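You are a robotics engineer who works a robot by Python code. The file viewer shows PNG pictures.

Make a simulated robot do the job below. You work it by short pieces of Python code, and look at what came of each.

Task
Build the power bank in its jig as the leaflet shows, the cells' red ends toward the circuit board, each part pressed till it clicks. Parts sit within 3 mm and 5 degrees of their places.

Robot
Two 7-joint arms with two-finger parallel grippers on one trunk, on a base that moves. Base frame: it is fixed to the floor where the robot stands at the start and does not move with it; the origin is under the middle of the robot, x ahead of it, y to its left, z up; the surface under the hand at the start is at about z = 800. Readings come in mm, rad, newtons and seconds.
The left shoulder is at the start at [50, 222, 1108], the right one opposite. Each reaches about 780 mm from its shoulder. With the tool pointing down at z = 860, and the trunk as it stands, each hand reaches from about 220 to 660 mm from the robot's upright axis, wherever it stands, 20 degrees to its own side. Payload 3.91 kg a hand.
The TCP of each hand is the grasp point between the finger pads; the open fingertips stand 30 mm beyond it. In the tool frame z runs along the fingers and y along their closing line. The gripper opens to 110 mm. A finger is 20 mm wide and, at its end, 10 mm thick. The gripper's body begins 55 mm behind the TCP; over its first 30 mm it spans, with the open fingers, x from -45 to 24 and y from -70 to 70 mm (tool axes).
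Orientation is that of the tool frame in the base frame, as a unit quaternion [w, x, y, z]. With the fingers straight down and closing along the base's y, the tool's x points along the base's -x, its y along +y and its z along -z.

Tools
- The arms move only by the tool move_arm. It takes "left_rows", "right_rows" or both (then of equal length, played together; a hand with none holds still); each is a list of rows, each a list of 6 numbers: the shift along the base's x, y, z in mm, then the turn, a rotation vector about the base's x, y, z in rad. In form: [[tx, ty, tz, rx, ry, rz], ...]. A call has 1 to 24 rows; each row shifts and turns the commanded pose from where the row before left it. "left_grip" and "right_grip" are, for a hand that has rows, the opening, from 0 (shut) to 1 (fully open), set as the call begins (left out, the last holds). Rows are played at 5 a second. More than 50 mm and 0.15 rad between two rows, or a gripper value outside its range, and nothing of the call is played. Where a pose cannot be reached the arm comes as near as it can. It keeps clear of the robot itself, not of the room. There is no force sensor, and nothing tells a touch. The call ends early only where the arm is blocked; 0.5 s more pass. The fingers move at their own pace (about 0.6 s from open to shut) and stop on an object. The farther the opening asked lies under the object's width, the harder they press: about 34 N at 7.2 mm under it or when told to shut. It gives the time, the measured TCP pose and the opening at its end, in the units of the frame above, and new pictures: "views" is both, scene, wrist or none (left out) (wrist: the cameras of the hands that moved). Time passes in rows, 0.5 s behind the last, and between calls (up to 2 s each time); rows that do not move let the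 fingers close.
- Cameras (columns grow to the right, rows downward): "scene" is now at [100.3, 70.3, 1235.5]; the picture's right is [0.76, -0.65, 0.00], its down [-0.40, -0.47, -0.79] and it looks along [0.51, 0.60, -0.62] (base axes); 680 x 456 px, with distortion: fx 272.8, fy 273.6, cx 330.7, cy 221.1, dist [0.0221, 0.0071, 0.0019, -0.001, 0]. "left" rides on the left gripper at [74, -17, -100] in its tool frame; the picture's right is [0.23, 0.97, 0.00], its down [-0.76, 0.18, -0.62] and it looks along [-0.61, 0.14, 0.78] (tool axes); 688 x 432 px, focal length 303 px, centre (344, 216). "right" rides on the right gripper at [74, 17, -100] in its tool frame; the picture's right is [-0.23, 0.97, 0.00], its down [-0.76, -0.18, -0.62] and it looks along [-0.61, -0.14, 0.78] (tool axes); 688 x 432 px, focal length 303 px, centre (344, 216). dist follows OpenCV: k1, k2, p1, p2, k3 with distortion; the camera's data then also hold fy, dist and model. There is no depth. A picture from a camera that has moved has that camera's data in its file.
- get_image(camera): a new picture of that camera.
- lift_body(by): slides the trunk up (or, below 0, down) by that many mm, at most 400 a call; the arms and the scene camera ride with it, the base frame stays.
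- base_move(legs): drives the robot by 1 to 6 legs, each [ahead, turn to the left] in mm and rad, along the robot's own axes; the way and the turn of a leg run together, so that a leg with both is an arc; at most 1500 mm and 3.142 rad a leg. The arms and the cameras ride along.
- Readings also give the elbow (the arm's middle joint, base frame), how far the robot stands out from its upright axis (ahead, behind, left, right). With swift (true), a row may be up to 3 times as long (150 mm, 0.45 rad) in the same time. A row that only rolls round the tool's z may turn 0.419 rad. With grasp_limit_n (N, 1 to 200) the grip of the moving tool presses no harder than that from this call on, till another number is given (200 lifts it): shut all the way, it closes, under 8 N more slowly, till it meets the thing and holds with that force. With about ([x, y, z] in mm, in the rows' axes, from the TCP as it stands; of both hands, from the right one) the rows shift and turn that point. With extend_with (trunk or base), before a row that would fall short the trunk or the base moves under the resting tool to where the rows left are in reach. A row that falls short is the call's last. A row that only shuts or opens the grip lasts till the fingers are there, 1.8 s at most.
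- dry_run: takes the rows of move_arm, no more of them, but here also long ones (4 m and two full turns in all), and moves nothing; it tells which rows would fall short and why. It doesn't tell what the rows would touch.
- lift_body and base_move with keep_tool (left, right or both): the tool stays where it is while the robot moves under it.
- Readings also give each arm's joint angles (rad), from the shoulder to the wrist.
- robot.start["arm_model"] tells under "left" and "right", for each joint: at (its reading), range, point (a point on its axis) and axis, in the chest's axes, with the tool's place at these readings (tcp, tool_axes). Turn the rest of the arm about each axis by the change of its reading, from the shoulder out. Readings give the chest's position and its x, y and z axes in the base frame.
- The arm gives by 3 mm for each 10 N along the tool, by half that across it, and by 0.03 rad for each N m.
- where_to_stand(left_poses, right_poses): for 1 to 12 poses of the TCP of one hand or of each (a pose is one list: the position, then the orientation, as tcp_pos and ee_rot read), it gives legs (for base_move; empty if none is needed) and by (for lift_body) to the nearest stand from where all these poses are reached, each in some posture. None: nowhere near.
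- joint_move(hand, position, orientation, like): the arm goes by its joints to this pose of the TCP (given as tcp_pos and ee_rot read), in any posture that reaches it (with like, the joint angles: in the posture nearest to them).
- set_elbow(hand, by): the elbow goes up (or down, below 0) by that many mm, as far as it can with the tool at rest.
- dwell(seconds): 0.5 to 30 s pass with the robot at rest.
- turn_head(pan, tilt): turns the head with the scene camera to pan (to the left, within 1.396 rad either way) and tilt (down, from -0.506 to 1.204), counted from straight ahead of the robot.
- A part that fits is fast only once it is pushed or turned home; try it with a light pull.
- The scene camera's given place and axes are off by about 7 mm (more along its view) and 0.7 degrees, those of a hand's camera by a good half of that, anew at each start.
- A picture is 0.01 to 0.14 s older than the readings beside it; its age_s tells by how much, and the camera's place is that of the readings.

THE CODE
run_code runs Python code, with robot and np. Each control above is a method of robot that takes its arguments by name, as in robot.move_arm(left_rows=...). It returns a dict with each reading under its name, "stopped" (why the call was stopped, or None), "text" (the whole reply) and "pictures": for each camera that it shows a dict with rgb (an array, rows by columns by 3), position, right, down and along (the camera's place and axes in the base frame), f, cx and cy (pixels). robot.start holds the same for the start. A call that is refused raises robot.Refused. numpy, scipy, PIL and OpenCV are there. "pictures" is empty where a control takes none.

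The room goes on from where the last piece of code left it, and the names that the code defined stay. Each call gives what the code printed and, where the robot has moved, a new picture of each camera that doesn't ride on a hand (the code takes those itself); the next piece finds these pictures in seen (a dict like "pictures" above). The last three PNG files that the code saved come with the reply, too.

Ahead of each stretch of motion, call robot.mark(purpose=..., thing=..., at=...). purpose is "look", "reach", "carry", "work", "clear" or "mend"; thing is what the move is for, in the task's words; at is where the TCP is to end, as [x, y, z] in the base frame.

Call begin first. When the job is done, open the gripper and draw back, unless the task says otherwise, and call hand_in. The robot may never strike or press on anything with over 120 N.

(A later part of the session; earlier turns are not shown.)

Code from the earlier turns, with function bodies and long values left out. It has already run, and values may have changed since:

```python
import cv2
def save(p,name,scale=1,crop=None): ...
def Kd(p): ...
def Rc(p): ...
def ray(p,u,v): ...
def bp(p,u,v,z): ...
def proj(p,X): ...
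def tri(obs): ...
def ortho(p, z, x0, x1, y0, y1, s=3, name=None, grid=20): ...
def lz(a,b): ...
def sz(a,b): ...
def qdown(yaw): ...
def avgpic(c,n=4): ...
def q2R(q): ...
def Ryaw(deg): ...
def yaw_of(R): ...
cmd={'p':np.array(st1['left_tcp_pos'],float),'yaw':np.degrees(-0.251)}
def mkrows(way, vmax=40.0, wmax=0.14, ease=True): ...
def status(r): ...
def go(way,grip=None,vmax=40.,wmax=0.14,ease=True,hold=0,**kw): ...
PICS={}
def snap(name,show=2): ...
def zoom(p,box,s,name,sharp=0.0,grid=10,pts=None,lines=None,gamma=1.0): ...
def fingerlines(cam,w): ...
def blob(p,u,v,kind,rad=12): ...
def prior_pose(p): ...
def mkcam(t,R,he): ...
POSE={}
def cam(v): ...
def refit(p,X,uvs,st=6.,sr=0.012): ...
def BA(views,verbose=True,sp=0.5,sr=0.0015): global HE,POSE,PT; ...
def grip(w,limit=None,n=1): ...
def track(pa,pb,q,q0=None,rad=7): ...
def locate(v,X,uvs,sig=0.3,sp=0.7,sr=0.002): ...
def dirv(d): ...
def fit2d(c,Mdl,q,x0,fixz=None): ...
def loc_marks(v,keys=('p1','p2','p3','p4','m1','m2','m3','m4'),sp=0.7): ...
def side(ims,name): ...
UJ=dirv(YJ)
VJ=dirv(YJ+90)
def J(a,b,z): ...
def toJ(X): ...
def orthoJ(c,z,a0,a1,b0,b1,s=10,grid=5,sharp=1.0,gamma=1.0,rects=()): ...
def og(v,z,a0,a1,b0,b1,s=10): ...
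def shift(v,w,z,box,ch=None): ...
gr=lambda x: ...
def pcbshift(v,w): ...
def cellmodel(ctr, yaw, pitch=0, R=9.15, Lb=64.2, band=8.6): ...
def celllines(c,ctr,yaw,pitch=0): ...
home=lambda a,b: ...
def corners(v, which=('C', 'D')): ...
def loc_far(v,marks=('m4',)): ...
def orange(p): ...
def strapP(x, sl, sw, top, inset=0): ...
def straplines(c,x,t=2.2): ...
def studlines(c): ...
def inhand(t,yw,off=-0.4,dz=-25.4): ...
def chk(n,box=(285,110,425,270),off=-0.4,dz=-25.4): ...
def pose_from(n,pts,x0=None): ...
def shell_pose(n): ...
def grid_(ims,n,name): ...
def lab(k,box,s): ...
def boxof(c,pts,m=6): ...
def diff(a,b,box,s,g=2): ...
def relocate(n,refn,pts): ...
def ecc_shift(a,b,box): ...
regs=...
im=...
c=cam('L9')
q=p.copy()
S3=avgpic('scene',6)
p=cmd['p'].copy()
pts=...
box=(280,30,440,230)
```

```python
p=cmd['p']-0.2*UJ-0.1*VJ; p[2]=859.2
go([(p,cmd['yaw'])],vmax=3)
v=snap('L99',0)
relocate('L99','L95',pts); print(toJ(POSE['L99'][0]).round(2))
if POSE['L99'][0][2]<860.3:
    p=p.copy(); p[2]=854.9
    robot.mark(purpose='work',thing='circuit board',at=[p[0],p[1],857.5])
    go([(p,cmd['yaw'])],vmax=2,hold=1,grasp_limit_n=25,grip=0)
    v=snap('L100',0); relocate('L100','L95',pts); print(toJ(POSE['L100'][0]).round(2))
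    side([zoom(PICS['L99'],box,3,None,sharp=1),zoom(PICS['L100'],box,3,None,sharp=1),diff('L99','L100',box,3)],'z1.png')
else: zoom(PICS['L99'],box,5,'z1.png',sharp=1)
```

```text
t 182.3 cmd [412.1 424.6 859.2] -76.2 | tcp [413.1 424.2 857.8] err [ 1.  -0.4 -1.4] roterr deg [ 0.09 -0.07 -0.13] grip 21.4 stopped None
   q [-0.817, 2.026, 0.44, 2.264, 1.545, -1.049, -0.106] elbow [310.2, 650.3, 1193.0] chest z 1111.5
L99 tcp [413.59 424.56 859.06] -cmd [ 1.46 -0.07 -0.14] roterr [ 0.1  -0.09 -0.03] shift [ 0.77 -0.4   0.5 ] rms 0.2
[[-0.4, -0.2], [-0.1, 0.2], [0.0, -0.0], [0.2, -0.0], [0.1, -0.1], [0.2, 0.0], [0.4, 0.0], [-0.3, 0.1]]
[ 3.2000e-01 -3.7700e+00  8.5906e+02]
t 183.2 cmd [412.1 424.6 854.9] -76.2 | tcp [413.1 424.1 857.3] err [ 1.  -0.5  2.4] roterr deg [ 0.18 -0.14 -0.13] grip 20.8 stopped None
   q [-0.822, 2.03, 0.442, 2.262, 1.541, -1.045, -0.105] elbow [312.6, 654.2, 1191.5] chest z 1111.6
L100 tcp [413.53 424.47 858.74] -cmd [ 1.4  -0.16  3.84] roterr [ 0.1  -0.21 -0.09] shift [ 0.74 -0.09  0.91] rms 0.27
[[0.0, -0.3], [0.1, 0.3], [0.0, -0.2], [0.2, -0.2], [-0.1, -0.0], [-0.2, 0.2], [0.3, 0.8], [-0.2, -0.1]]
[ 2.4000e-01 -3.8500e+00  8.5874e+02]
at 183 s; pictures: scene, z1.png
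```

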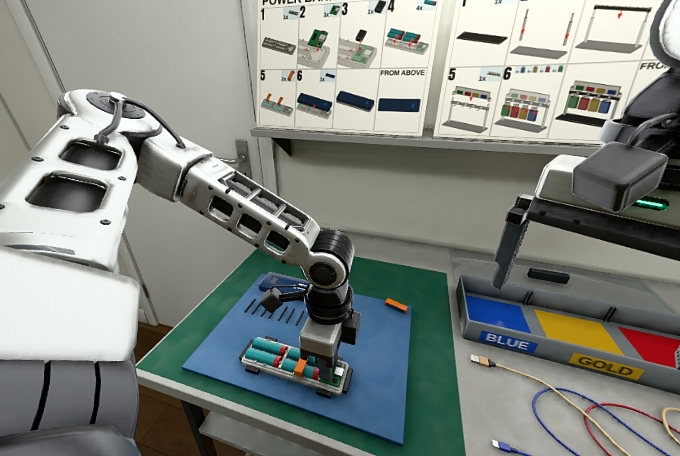

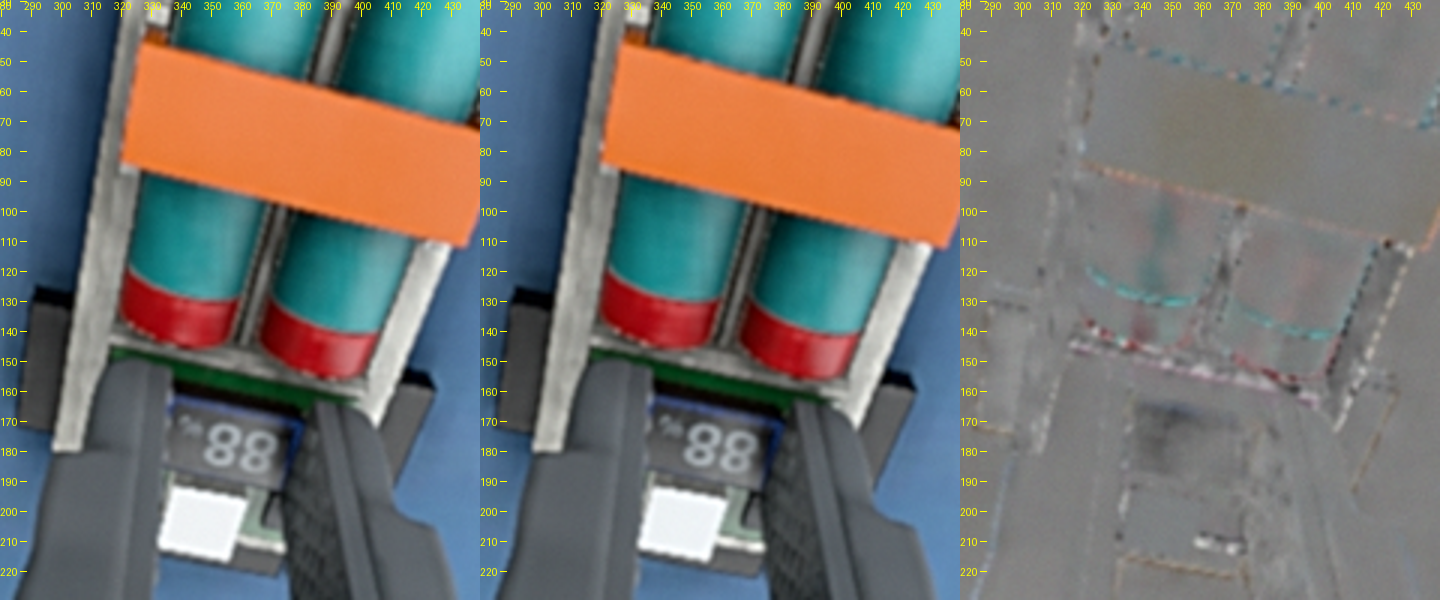

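```python
p=cmd['p'].copy(); p[2]=860.5
go([(p,cmd['yaw'])],vmax=2,grasp_limit_n=10,grip=0)
v=snap('L101',0)
R2={'display':(340,168,372,186),'usb':(336,188,362,214),'cellend':(324,120,400,150),'strap':(316,74,334,92),'stopL':(284,122,300,136),'stopR':(414,150,430,164)}
def cmp(a,b): print(a,b,{k:ecc_shift(a,b,r).round(2).tolist() for k,r in R2.items()})
cmp('L95','L96');cmp('L95','L99');cmp('L95','L100');cmp('L95','L101')
side([zoom(PICS['L100'],box,3,None,sharp=1),zoom(PICS['L101'],box,3,None,sharp=1),diff('L100','L101',box,3)],'z1.png')
```

```text
t 184.1 cmd [412.1 424.6 860.5] -76.2 | tcp [413.1 424.6 859.4] err [ 1.  -0.  -1.1] roterr deg [ 0.    0.   -0.13] grip 21.3 stopped None
   q [-0.812, 2.028, 0.44, 2.265, 1.548, -1.052, -0.106] elbow [308.5, 653.8, 1191.9] chest z 1111.4
L95 L96 {'display': [-0.4000000059604645, 0.009999999776482582], 'usb': [-0.15000000596046448, -0.27000001072883606], 'cellend': [-0.27000001072883606, -1.8799999952316284], 'strap': [-0.029999999329447746, -1.2899999618530273], 'stopL': [0.5899999737739563, -1.2000000476837158], 'stopR': [-0.7400000095367432, -1.5800000429153442]}
L95 L99 {'display': [-0.4300000071525574, 0.019999999552965164], 'usb': [-0.03999999910593033, -0.10999999940395355], 'cellend': [-0.550000011920929, -0.0], 'strap': [-0.3199999928474426, 0.4000000059604645], 'stopL': [-0.2800000011920929, 0.23999999463558197], 'stopR': [-0.41999998688697815, 0.09000000357627869]}
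L95 L100 {'display': [-0.12999999523162842, 0.03999999910593033], 'usb': [-0.03999999910593033, 0.009999999776482582], 'cellend': [-0.5, 0.10000000149011612], 'strap': [-0.5799999833106995, 0.4099999964237213], 'stopL': [-0.3499999940395355, 0.5699999928474426], 'stopR': [-0.20999999344348907, 0.3100000023841858]}
L95 L101 {'display': [-0.41999998688697815, 0.05000000074505806], 'usb': [-0.14000000059604645, -0.23999999463558197], 'cellend': [-0.5400000214576721, -1.809999942779541], 'strap': [-0.15000000596046448, -1.159999966621399], 'stopL': [0.20999999344348907, -1.340000033378601], 'stopR': [-0.9200000166893005, -1.8799999952316284]}
at 184 s; pictures: scene, z1.png
```

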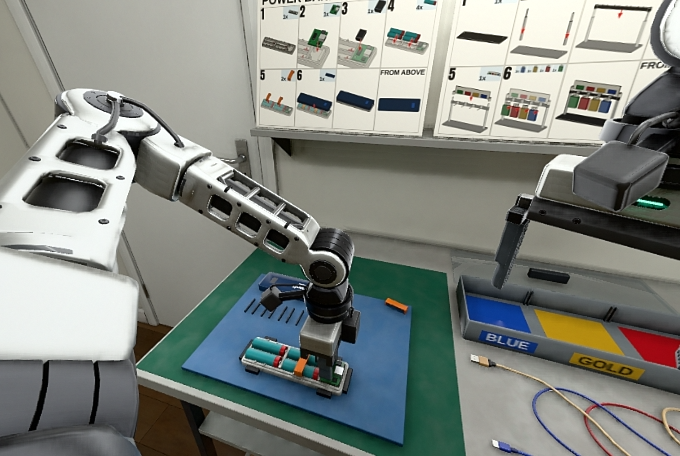

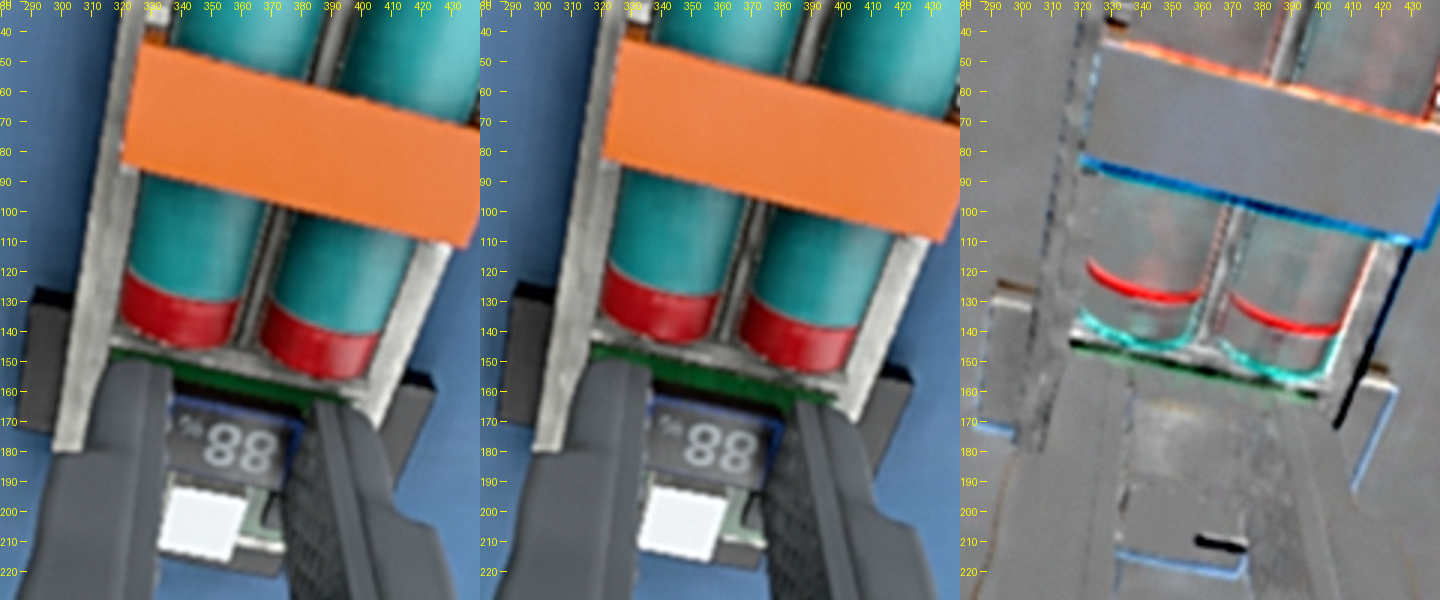

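```python
zoom(PICS['L1'],(200,60,520,300),4.4,'z1.png',sharp=1.2,grid=0)
save(PICS['L2'],'z2.png',2); save(PICS['L3'],'z3.png',2)
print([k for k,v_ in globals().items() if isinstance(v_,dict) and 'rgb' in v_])
```

```text
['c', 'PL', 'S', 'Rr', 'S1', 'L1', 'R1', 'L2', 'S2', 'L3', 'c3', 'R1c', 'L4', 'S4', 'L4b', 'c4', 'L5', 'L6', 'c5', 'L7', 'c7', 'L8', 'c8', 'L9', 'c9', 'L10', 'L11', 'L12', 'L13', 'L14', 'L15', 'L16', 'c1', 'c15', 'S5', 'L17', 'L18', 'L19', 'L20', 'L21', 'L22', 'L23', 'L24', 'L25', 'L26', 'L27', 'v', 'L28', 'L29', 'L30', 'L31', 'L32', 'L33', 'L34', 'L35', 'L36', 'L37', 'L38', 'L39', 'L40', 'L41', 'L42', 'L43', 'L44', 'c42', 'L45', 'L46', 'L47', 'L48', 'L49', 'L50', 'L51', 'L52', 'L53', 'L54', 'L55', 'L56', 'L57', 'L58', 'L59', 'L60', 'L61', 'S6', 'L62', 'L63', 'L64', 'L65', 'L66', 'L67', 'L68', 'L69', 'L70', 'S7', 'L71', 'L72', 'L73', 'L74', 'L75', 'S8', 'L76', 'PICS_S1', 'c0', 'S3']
at 184 s; pictures: z1.png, z2.png, z3.png
```

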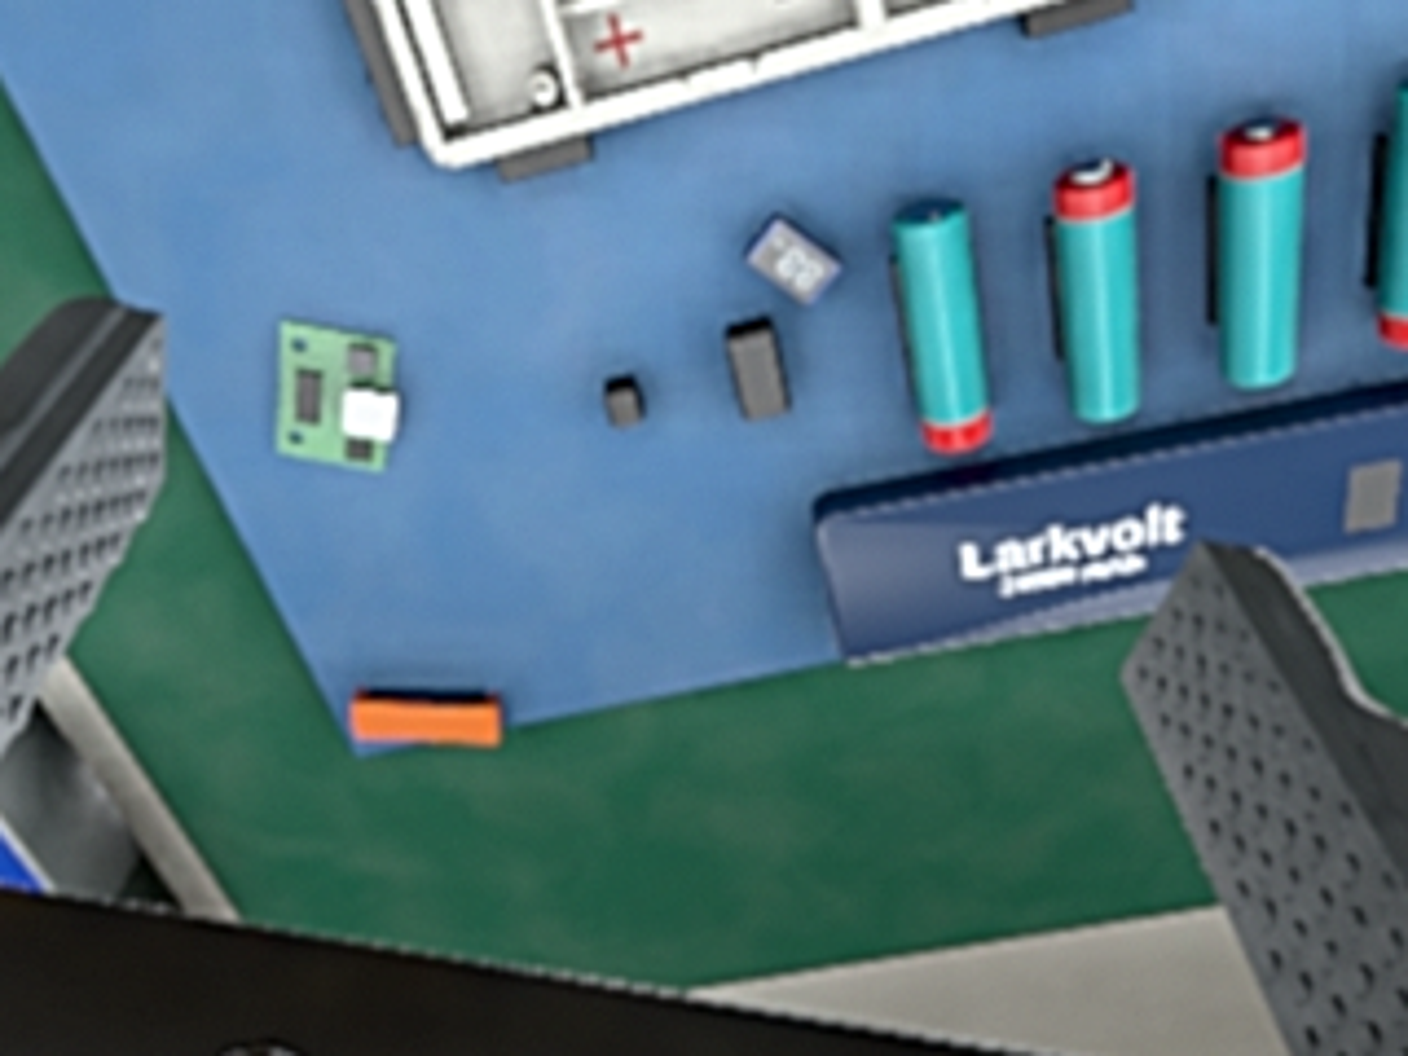

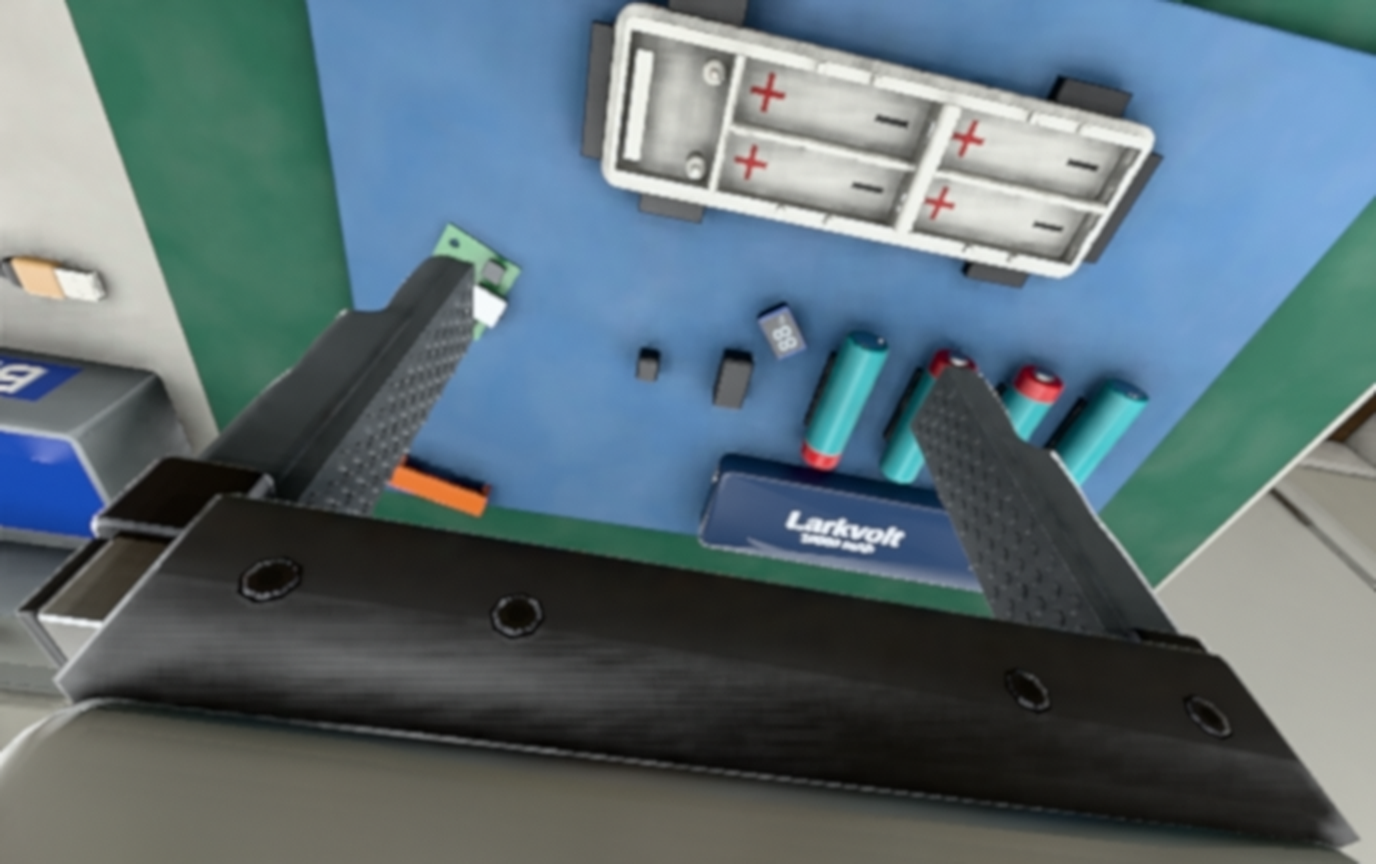

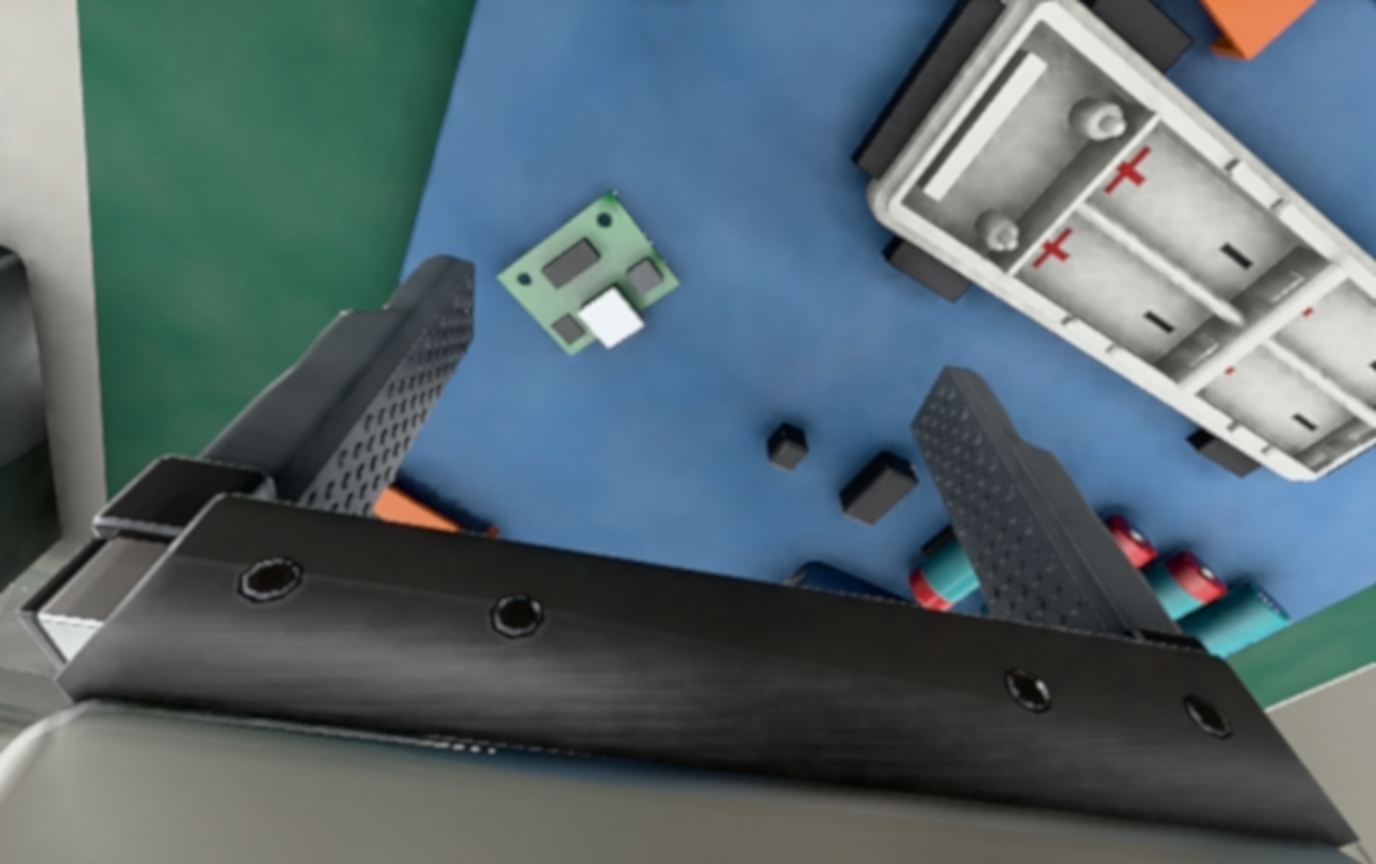

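```python
pg=cmd['p'].copy(); pg[2]=858.9
robot.mark(purpose='work',thing='circuit board',at=[pg[0],pg[1],861])
go([(pg,cmd['yaw'])],vmax=2)
grip(25.5,200)
up=pg-2*VJ; up[2]=866.5
go([(np.r_[pg[:2],864],cmd['yaw']),(up,cmd['yaw'])],vmax=5)
grip(0,200)
pp=pg-3*VJ; pp[2]=857.0
go([(np.r_[pp[:2],863],cmd['yaw']),(pp,cmd['yaw'])],vmax=2.5,hold=2)
v=snap('L102',0); relocate('L102','L95',pts); print(toJ(POSE['L102'][0]).round(2))
zoom(v,box,4.5,'z1.png',sharp=1)
```

```text
t 184.8 cmd [412.1 424.6 858.9] -76.2 | tcp [412.8 425.5 858.6] err [ 0.7  0.9 -0.3] roterr deg [ 0.11 -0.23 -0.22] grip 21.3 stopped None
   q [-0.817, 2.03, 0.44, 2.264, 1.543, -1.047, -0.103] elbow [309.9, 654.1, 1192.4] chest z 1111.5
t 185.3 cmd [412.1 424.6 858.9] -76.2 | tcp [412.9 425.5 858.5] err [ 0.8  0.9 -0.4] roterr deg [ 0.11 -0.23 -0.22] grip 25.5 stopped None
   q [-0.817, 2.03, 0.44, 2.264, 1.543, -1.047, -0.103] elbow [309.9, 654.1, 1192.4] chest z 1111.5
t 186.2 cmd [412.6 422.7 866.5] -76.2 | tcp [413.4 423.  866.1] err [ 0.8  0.3 -0.4] roterr deg [ 0.27 -0.21 -0.13] grip 25.5 stopped None
   q [-0.791, 2.021, 0.456, 2.271, 1.569, -1.08, -0.112] elbow [305.2, 653.4, 1194.1] chest z 1108.8
t 186.7 cmd [412.6 422.7 866.5] -76.2 | tcp [413.4 423.  866.1] err [ 0.8  0.3 -0.4] roterr deg [ 0.27 -0.21 -0.13] grip 0.0 stopped None
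   q [-0.791, 2.021, 0.456, 2.271, 1.569, -1.079, -0.112] elbow [305.2, 653.4, 1194.1] chest z 1108.8
t 188.2 cmd [412.8 421.7 857. ] -76.2 | tcp [413.7 421.  861.4] err [ 0.9 -0.7  4.4] roterr deg [ 0.27 -0.21 -0.13] grip 0.0 stopped None
   q [-0.819, 2.04, 0.457, 2.264, 1.555, -1.056, -0.098] elbow [311.4, 651.2, 1193.8] chest z 1108.3
L102 tcp [414.53 421.53 859.63] -cmd [ 1.68 -0.19  2.63] roterr [ 0.32 -0.33 -0.13] shift [ 1.44 -0.26 -1.59] rms 30.11
[[-0.8, -0.1], [22.7, -112.4], [-0.4, 0.8], [-1.0, 0.3], [3.2, -19.6], [19.4, -24.1], [-0.2, 1.7], [-0.0, 0.6]]
[ 5.1000e-01 -6.9400e+00  8.5963e+02]
at 188 s; pictures: scene, z1.png
```

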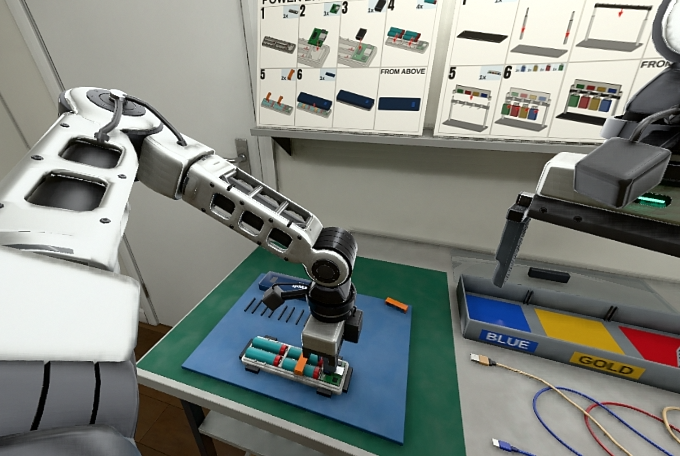

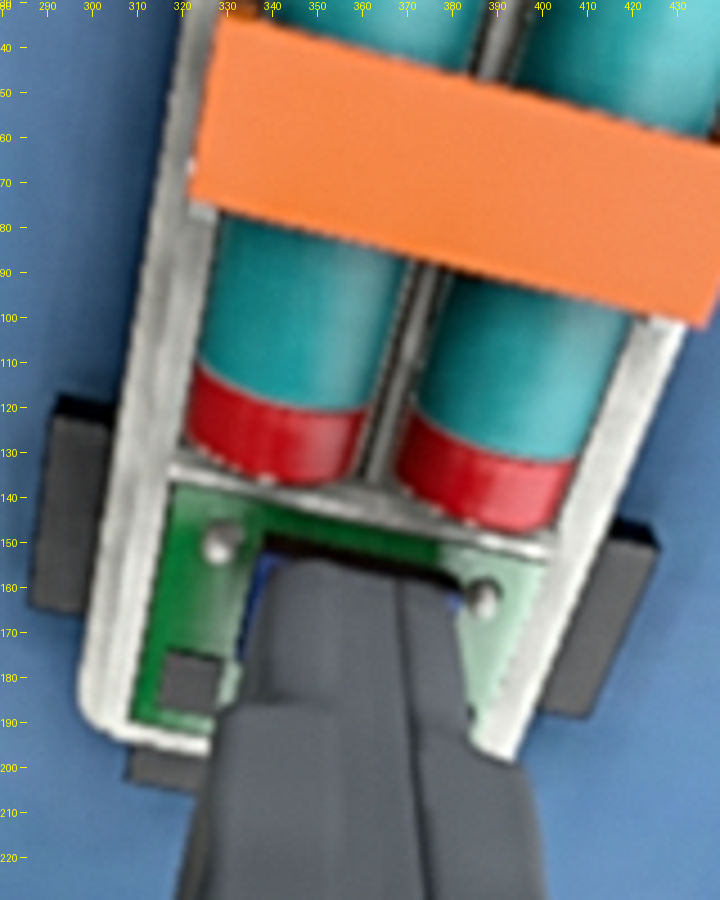

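```python
def pulltest(n1,n2):
    go([(np.r_[cmd['p'][:2],864.5],cmd['yaw'])],vmax=5)
    grip(26,200)
    g=pg.copy(); g[2]=859.4
    go([(np.r_[g[:2],863.5],cmd['yaw']),(g,cmd['yaw'])],vmax=4)
    grip(0,8)
    snap(n1,0)
    g=g.copy(); g[2]=861.2
    go([(g,cmd['yaw'])],vmax=1.0)
    snap(n2,0); cmp(n1,n2)
    side([zoom(PICS[n1],box,3,None,sharp=1),zoom(PICS[n2],box,3,None,sharp=1),diff(n1,n2,box,3)],'z1.png')
def cmp(a,b): print(a,b,{k:[round(float(x),2) for x in ecc_shift(a,b,r)] for k,r in R2.items()})
robot.mark(purpose='work',thing='circuit board',at=[pg[0],pg[1],861])
pulltest('L103','L104')
```

```text
t 189.1 cmd [412.8 421.7 864.5] -76.2 | tcp [412.3 420.3 865.4] err [-0.5 -1.4  0.9] roterr deg [ 0.16  0.02 -0.13] grip 0.0 stopped None
   q [-0.803, 2.033, 0.457, 2.271, 1.567, -1.068, -0.101] elbow [311.0, 650.7, 1191.9] chest z 1108.8
t 189.6 cmd [412.8 421.7 864.5] -76.2 | tcp [412.2 420.4 865.5] err [-0.6 -1.3  1. ] roterr deg [ 0.18 -0.14 -0.13] grip 26.1 stopped None
   q [-0.801, 2.033, 0.457, 2.271, 1.567, -1.068, -0.101] elbow [310.7, 647.3, 1194.1] chest z 1108.8
t 190.4 cmd [412.1 424.6 859.4] -76.2 | tcp [412.3 425.6 859.6] err [0.2 1.  0.2] roterr deg [ 0.18 -0.14 -0.13] grip 26.1 stopped None
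   q [-0.806, 2.023, 0.445, 2.269, 1.548, -1.061, -0.106] elbow [309.6, 653.7, 1193.5] chest z 1108.8
t 191.2 cmd [412.1 424.6 859.4] -76.2 | tcp [412.2 425.7 859.7] err [0.1 1.1 0.3] roterr deg [ 0.18 -0.14 -0.13] grip 22.0 stopped None
   q [-0.806, 2.023, 0.443, 2.269, 1.548, -1.061, -0.106] elbow [309.6, 653.7, 1193.5] chest z 1108.8
t 191.8 cmd [412.1 424.6 861.2] -76.2 | tcp [412.9 424.1 861. ] err [ 0.8 -0.5 -0.2] roterr deg [ 0.18 -0.14 -0.13] grip 22.0 stopped None
   q [-0.803, 2.021, 0.443, 2.271, 1.552, -1.065, -0.108] elbow [309.6, 653.7, 1193.5] chest z 1108.8
L103 L104 {'display': [-0.05, 0.01], 'usb': [0.03, -0.12], 'cellend': [0.05, -0.71], 'strap': [0.07, -0.21], 'stopL': [0.29, -0.67], 'stopR': [0.02, -0.39]}
at 192 s; pictures: scene, z1.png
```

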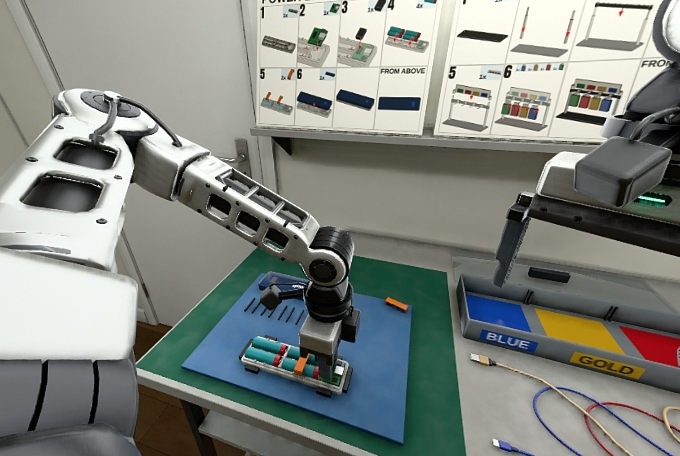

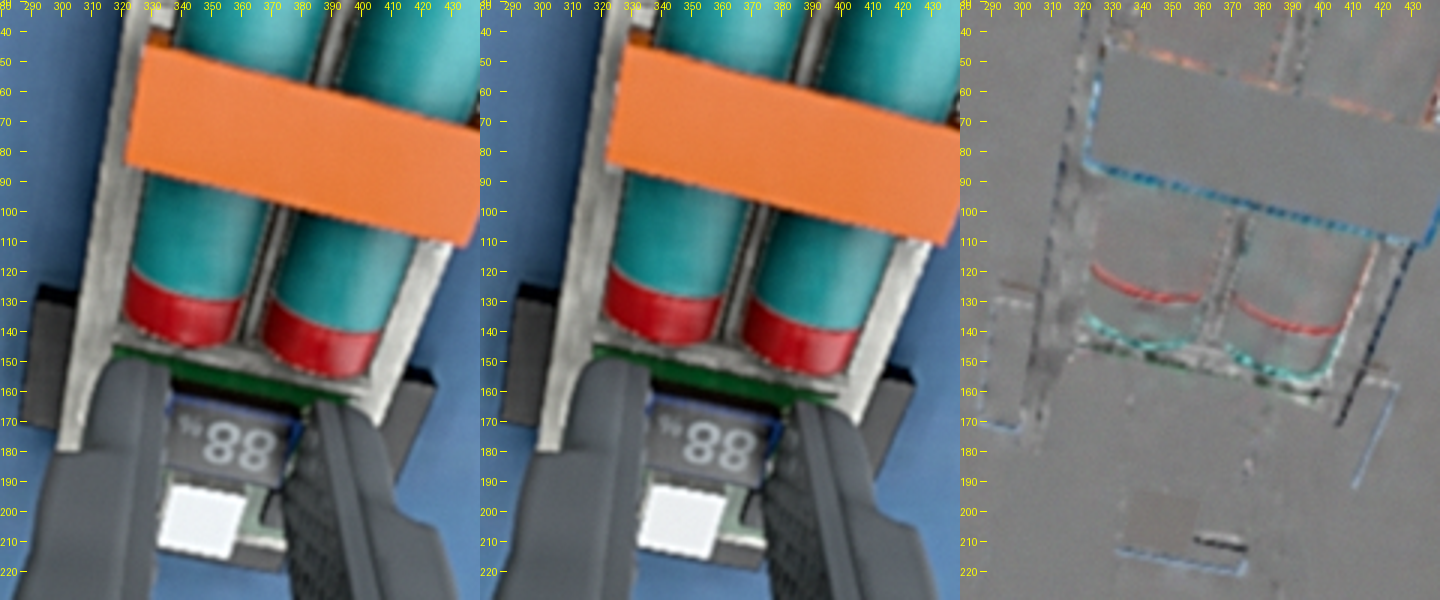

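```python
def tippress(zc,db=-3):
    g=pg.copy(); g[2]=859.3
    go([(g,cmd['yaw'])],vmax=2)
    grip(25.5,200)
    up=pg+0.6*db*VJ; up[2]=865.5
    go([(np.r_[pg[:2],863.5],cmd['yaw']),(up,cmd['yaw'])],vmax=5)
    grip(0,200)
    pp=pg+db*VJ; pp[2]=zc
    go([(np.r_[pp[:2],862.5],cmd['yaw']),(pp,cmd['yaw'])],vmax=3,hold=2)
robot.mark(purpose='work',thing='circuit board',at=[pg[0],pg[1],860])
tippress(848.0,-2)
v=snap('L105',0)
print({k:[round(float(x),2) for x in ecc_shift('L102','L105',r)] for k,r in {'chip':(312,170,330,190),'pinL':(322,143,336,156),'pinR':(381,155,394,168),'cellend':(324,112,400,135),'stopL':(284,114,304,128),'stopR':(414,142,430,156)}.items()})
side([zoom(PICS[k],(300,125,410,205),6.3,None,sharp=1) for k in('L102','L105')],'z2.png')
```

```text
t 192.5 cmd [412.1 424.6 859.3] -76.2 | tcp [412.5 424.6 859.3] err [ 0.4 -0.   0. ] roterr deg [ 0.18 -0.14 -0.13] grip 22.0 stopped None
   q [-0.808, 2.023, 0.443, 2.269, 1.548, -1.059, -0.106] elbow [309.6, 653.7, 1193.5] chest z 1108.8
t 193.0 cmd [412.1 424.6 859.3] -76.2 | tcp [412.6 424.6 859.3] err [ 0.5 -0.   0. ] roterr deg [ 0.18 -0.14 -0.13] grip 25.6 stopped None
   q [-0.808, 2.023, 0.443, 2.269, 1.548, -1.059, -0.105] elbow [309.6, 653.7, 1193.5] chest z 1108.8
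t 193.7 cmd [412.4 423.5 865.5] -76.2 | tcp [414.2 424.4 865.2] err [ 1.8  0.9 -0.3] roterr deg [ 0.18 -0.14 -0.13] grip 25.6 stopped None
   q [-0.787, 2.021, 0.449, 2.272, 1.567, -1.075, -0.112] elbow [305.2, 654.5, 1191.2] chest z 1108.8
t 194.3 cmd [412.4 423.5 865.5] -76.2 | tcp [414.4 424.  865.1] err [ 2.   0.5 -0.4] roterr deg [ 0.18 -0.14 -0.13] grip 0.0 stopped None
   q [-0.789, 2.023, 0.449, 2.272, 1.567, -1.075, -0.112] elbow [307.6, 654.1, 1192.0] chest z 1108.8
t 196.0 cmd [412.6 422.7 848. ] -76.2 | tcp [413.1 420.9 860.3] err [ 0.5 -1.8 12.3] roterr deg [ 0.56 -0.58 -0.22] grip 0.0 stopped None
   q [-0.82, 2.047, 0.452, 2.264, 1.548, -1.049, -0.094] elbow [312.1, 647.4, 1193.4] chest z 1109.0
{'chip': [-0.44, 1.53], 'pinL': [-0.41, 0.23], 'pinR': [-1.34, 1.07], 'cellend': [-0.54, 0.97], 'stopL': [-0.57, 0.49], 'stopR': [-0.16, -0.08]}
at 196 s; pictures: scene, z2.png
```

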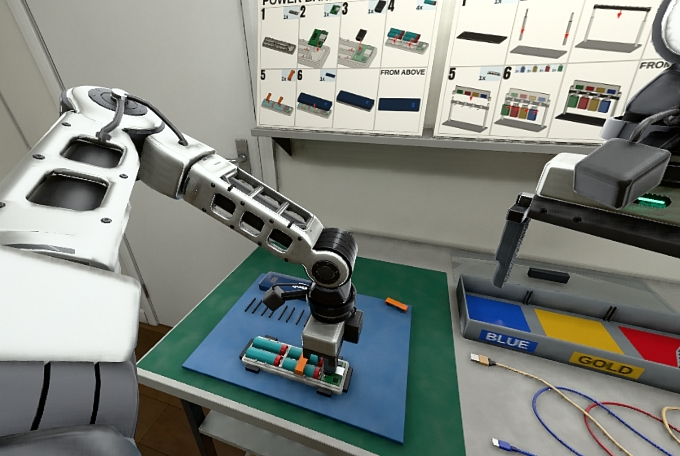

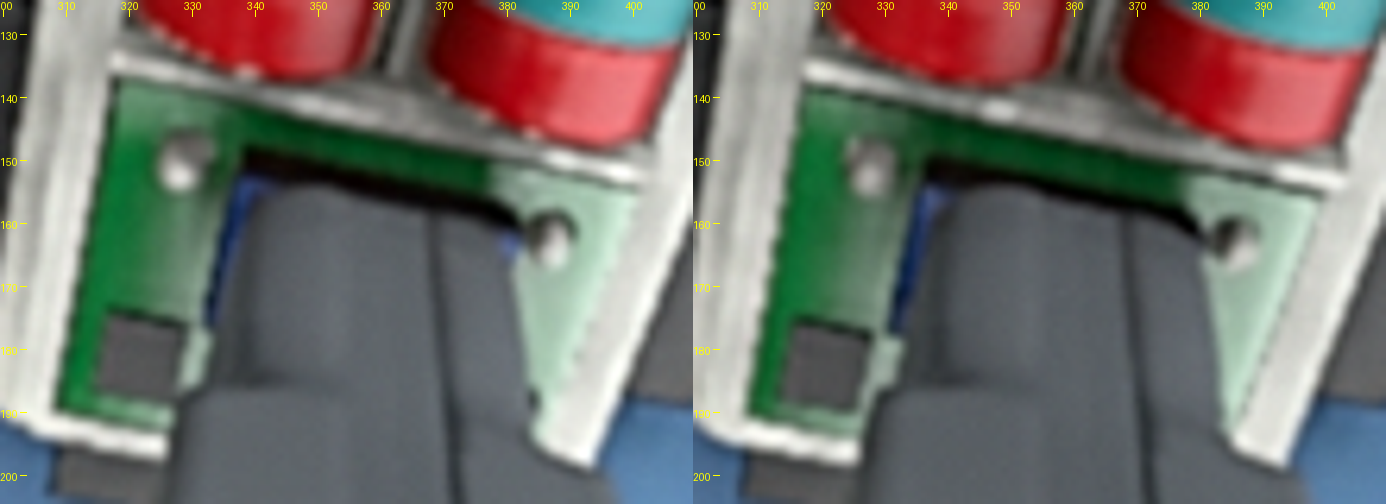

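```python
pulltest('L106','L107')
```

```text
t 197.1 cmd [412.6 422.7 864.5] -76.2 | tcp [413.8 422.6 863.7] err [ 1.2 -0.1 -0.8] roterr deg [ 0.11 -0.23 -0.13] grip 0.0 stopped None
   q [-0.792, 2.032, 0.447, 2.269, 1.567, -1.066, -0.108] elbow [309.6, 650.9, 1194.1] chest z 1107.6
t 197.7 cmd [412.6 422.7 864.5] -76.2 | tcp [413.8 422.7 864. ] err [ 1.2  0.  -0.5] roterr deg [ 0.11 -0.23 -0.13] grip 26.0 stopped None
   q [-0.792, 2.032, 0.447, 2.269, 1.567, -1.066, -0.108] elbow [310.4, 652.3, 1194.5] chest z 1107.8
t 198.6 cmd [412.1 424.6 859.4] -76.2 | tcp [412.2 424.6 858.6] err [ 0.1 -0.  -0.8] roterr deg [ 0.11 -0.23 -0.13] grip 26.0 stopped None
   q [-0.803, 2.028, 0.438, 2.267, 1.552, -1.056, -0.108] elbow [311.3, 652.5, 1189.9] chest z 1107.8
t 199.1 cmd [412.1 424.6 859.4] -76.2 | tcp [411.8 424.8 858.3] err [-0.3  0.2 -1.1] roterr deg [ 0.11 -0.23 -0.13] grip 21.8 stopped None
   q [-0.803, 2.026, 0.436, 2.267, 1.55, -1.056, -0.108] elbow [306.0, 650.9, 1193.1] chest z 1107.8
t 199.8 cmd [412.1 424.6 861.2] -76.2 | tcp [413.9 424.5 859.9] err [ 1.8 -0.1 -1.3] roterr deg [ 0.11 -0.23 -0.13] grip 21.8 stopped None
   q [-0.796, 2.025, 0.436, 2.269, 1.555, -1.059, -0.11] elbow [308.8, 654.5, 1193.2] chest z 1107.8
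L106 L107 {'display': [-0.05, -0.02], 'usb': [-0.07, -0.13], 'cellend': [0.21, -0.96], 'strap': [0.68, -0.65], 'stopL': [0.86, -0.9], 'stopR': [-0.02, -0.87]}
at 200 s; pictures: scene, z1.png
```

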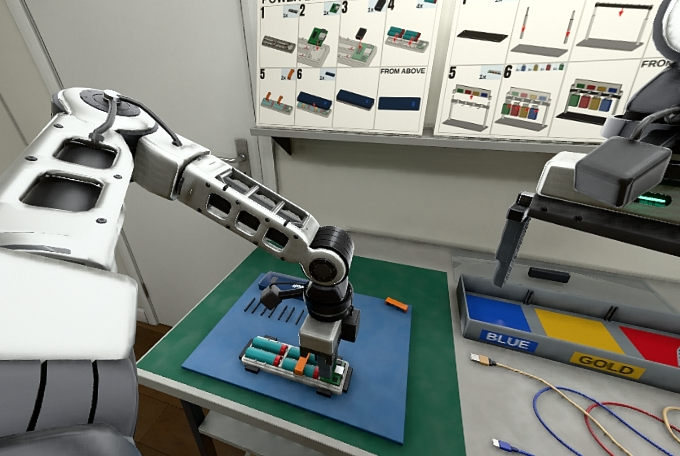

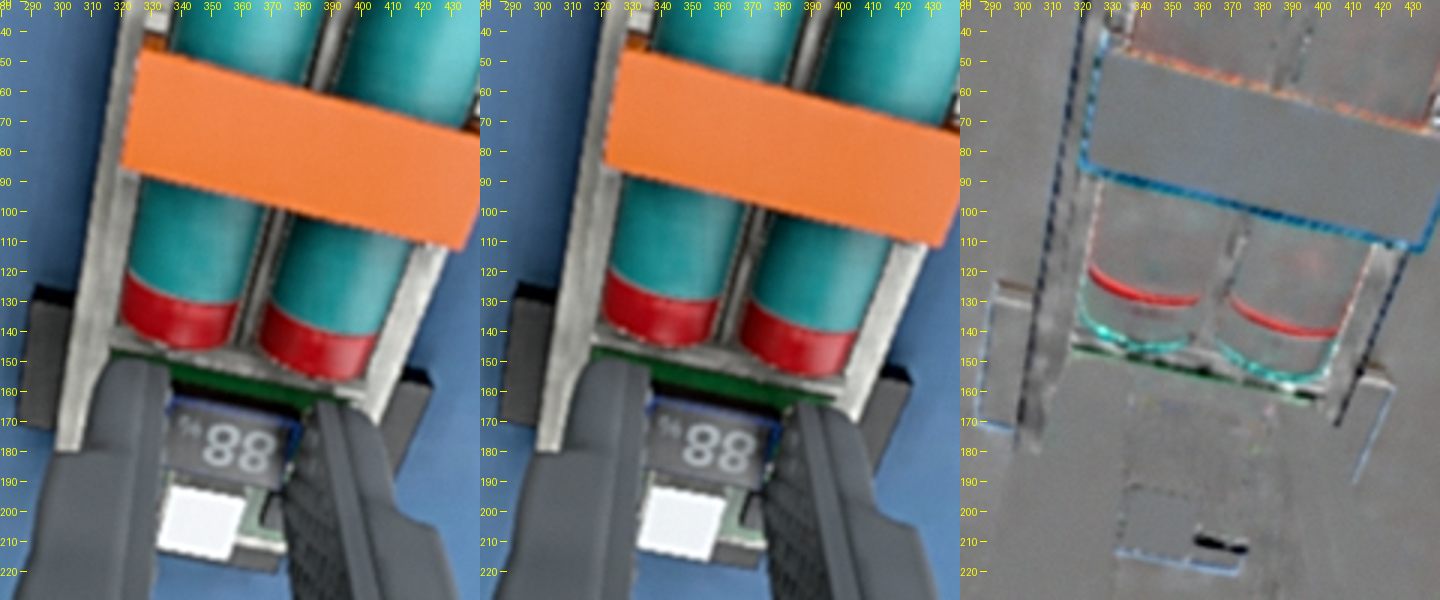

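```python
p=cmd['p'].copy()
robot.mark(purpose='mend',thing='circuit board',at=[p[0],p[1],859])
hi=p.copy(); hi[2]=880
go([(hi,cmd['yaw'])],vmax=8)
lo=p.copy(); lo[2]=866
go([(lo,cmd['yaw'])],vmax=8)
v=snap('L108',0)
POSE['L106']=prior_pose(PICS['L106'])
pts2=[((326.5,44),832),((434,111.5),832),((333,37),824.3),((360,129),820),((404,141),820),((366,141),816),((446,72),832)]
relocate('L108','L106',pts2); print(toJ(POSE['L106'][0]).round(2),toJ(POSE['L108'][0]).round(2))
side([zoom(PICS[k],box,4.3,None,sharp=1) for k in('L106','L108')],'z1.png')
```

```text
t 200.9 cmd [412.1 424.6 880. ] -76.2 | tcp [413.5 425.  879.8] err [ 1.4  0.4 -0.2] roterr deg [ 0.02 -0.16 -0.13] grip 21.8 stopped None
   q [-0.728, 2.009, 0.445, 2.281, 1.609, -1.114, -0.134] elbow [300.6, 657.5, 1195.9] chest z 1107.8
t 201.6 cmd [412.1 424.6 866. ] -76.2 | tcp [413.1 424.2 867.2] err [ 1.  -0.4  1.2] roterr deg [ 0.11 -0.23 -0.13] grip 21.8 stopped None
   q [-0.777, 2.026, 0.436, 2.272, 1.573, -1.072, -0.115] elbow [303.4, 654.9, 1193.8] chest z 1107.8
L108 tcp [411.86 424.81 867.  ] -cmd [-0.26  0.18  1.  ] roterr [ 0.09 -0.3  -0.09] shift [-1.94  0.56 -0.19] rms 0.36
[[-0.2, -0.6], [-0.4, 0.3], [0.4, 0.0], [0.0, 0.7], [0.3, 0.2], [0.2, -0.1], [-0.4, -0.4]]
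[ -1.18  -2.69 859.75] [ -1.3   -3.12 867.  ]
at 202 s; pictures: scene, z1.png
```

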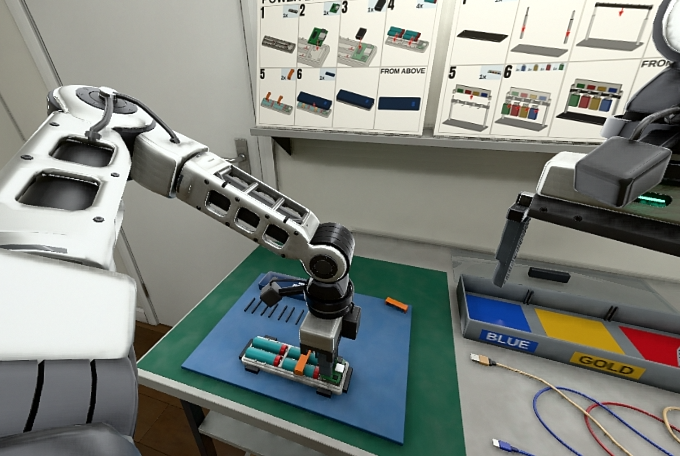

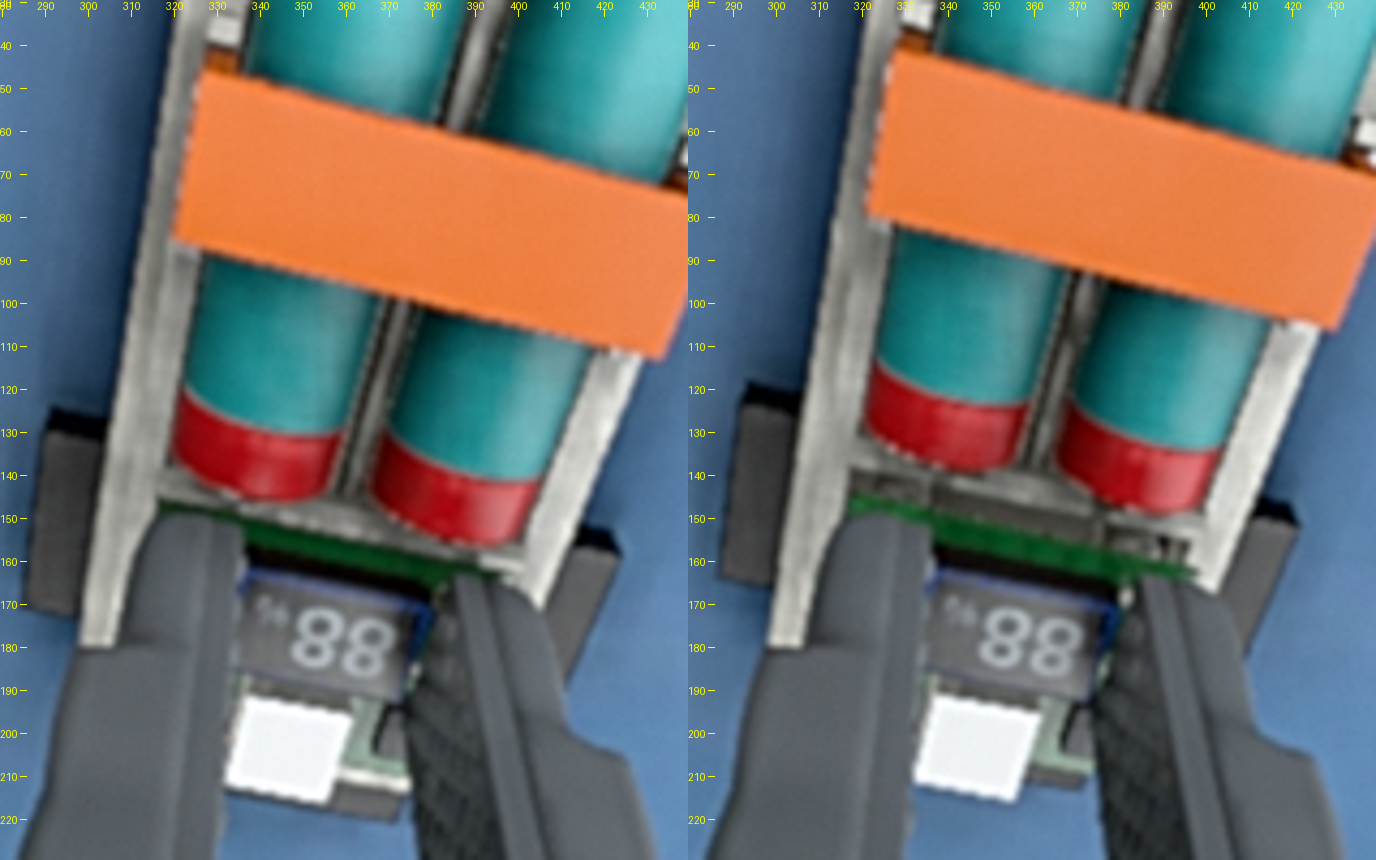

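```python
robot.mark(purpose='work',thing='circuit board',at=[pg[0],pg[1],860.5])
g=pg.copy(); g[2]=859.3
r=go([(g,cmd['yaw'])],vmax=2.5)
v=snap('L109',0); cmp('L106','L109')
assert r['left_tcp_pos'][2]<860.8
grip(25.5,200)
up=pg-1.2*VJ; up[2]=865.5
go([(np.r_[pg[:2],863.5],cmd['yaw']),(up,cmd['yaw'])],vmax=5)
grip(0,200)
pp=pg-2*VJ; pp[2]=854.5
go([(np.r_[pp[:2],862.5],cmd['yaw']),(pp,cmd['yaw'])],vmax=3,hold=1)
v=snap('L110',0)
side([zoom(PICS[k],(300,125,410,205),6.3,None,sharp=1) for k in('L105','L110')],'z1.png')
side([zoom(PICS['L97'],(500,240,580,305),8,None,sharp=1),zoom(PICS['L1'],(270,205,325,240),12,None,sharp=1)],'z2.png')
```

```text
t 202.5 cmd [412.1 424.6 859.3] -76.2 | tcp [413.7 423.6 859.8] err [ 1.6 -1.   0.5] roterr deg [ 0.11 -0.23 -0.13] grip 21.8 stopped None
   q [-0.799, 2.032, 0.431, 2.269, 1.553, -1.051, -0.106] elbow [309.2, 652.6, 1192.0] chest z 1107.8
L106 L109 {'display': [-0.11, 0.02], 'usb': [-0.05, -0.11], 'cellend': [0.76, -0.35], 'strap': [0.54, -0.49], 'stopL': [0.64, -0.11], 'stopR': [0.86, -0.07]}
t 203.1 cmd [412.1 424.6 859.3] -76.2 | tcp [413.9 423.4 859.8] err [ 1.8 -1.2  0.5] roterr deg [ 0.11 -0.23 -0.13] grip 25.6 stopped None
   q [-0.799, 2.032, 0.433, 2.267, 1.553, -1.051, -0.106] elbow [309.2, 652.6, 1192.0] chest z 1107.8
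t 203.8 cmd [412.4 423.5 865.5] -76.2 | tcp [413.4 423.6 866.8] err [1.  0.1 1.3] roterr deg [ 0.11 -0.23 -0.13] grip 25.6 stopped None
   q [-0.778, 2.03, 0.436, 2.271, 1.571, -1.066, -0.113] elbow [305.3, 655.1, 1192.0] chest z 1107.8
t 204.4 cmd [412.4 423.5 865.5] -76.2 | tcp [413.  423.4 866.7] err [ 0.6 -0.1  1.2] roterr deg [ 0.11 -0.23 -0.13] grip 0.0 stopped None
   q [-0.778, 2.032, 0.436, 2.272, 1.571, -1.066, -0.112] elbow [305.3, 655.1, 1192.0] chest z 1107.8
t 205.5 cmd [412.6 422.7 854.5] -76.2 | tcp [413.4 421.9 860. ] err [ 0.8 -0.8  5.5] roterr deg [ 0.38 -0.44 -0.29] grip 0.0 stopped None
   q [-0.806, 2.047, 0.438, 2.265, 1.555, -1.044, -0.098] elbow [311.9, 651.4, 1198.8] chest z 1109.5
at 206 s; pictures: scene, z1.png, z2.png
```

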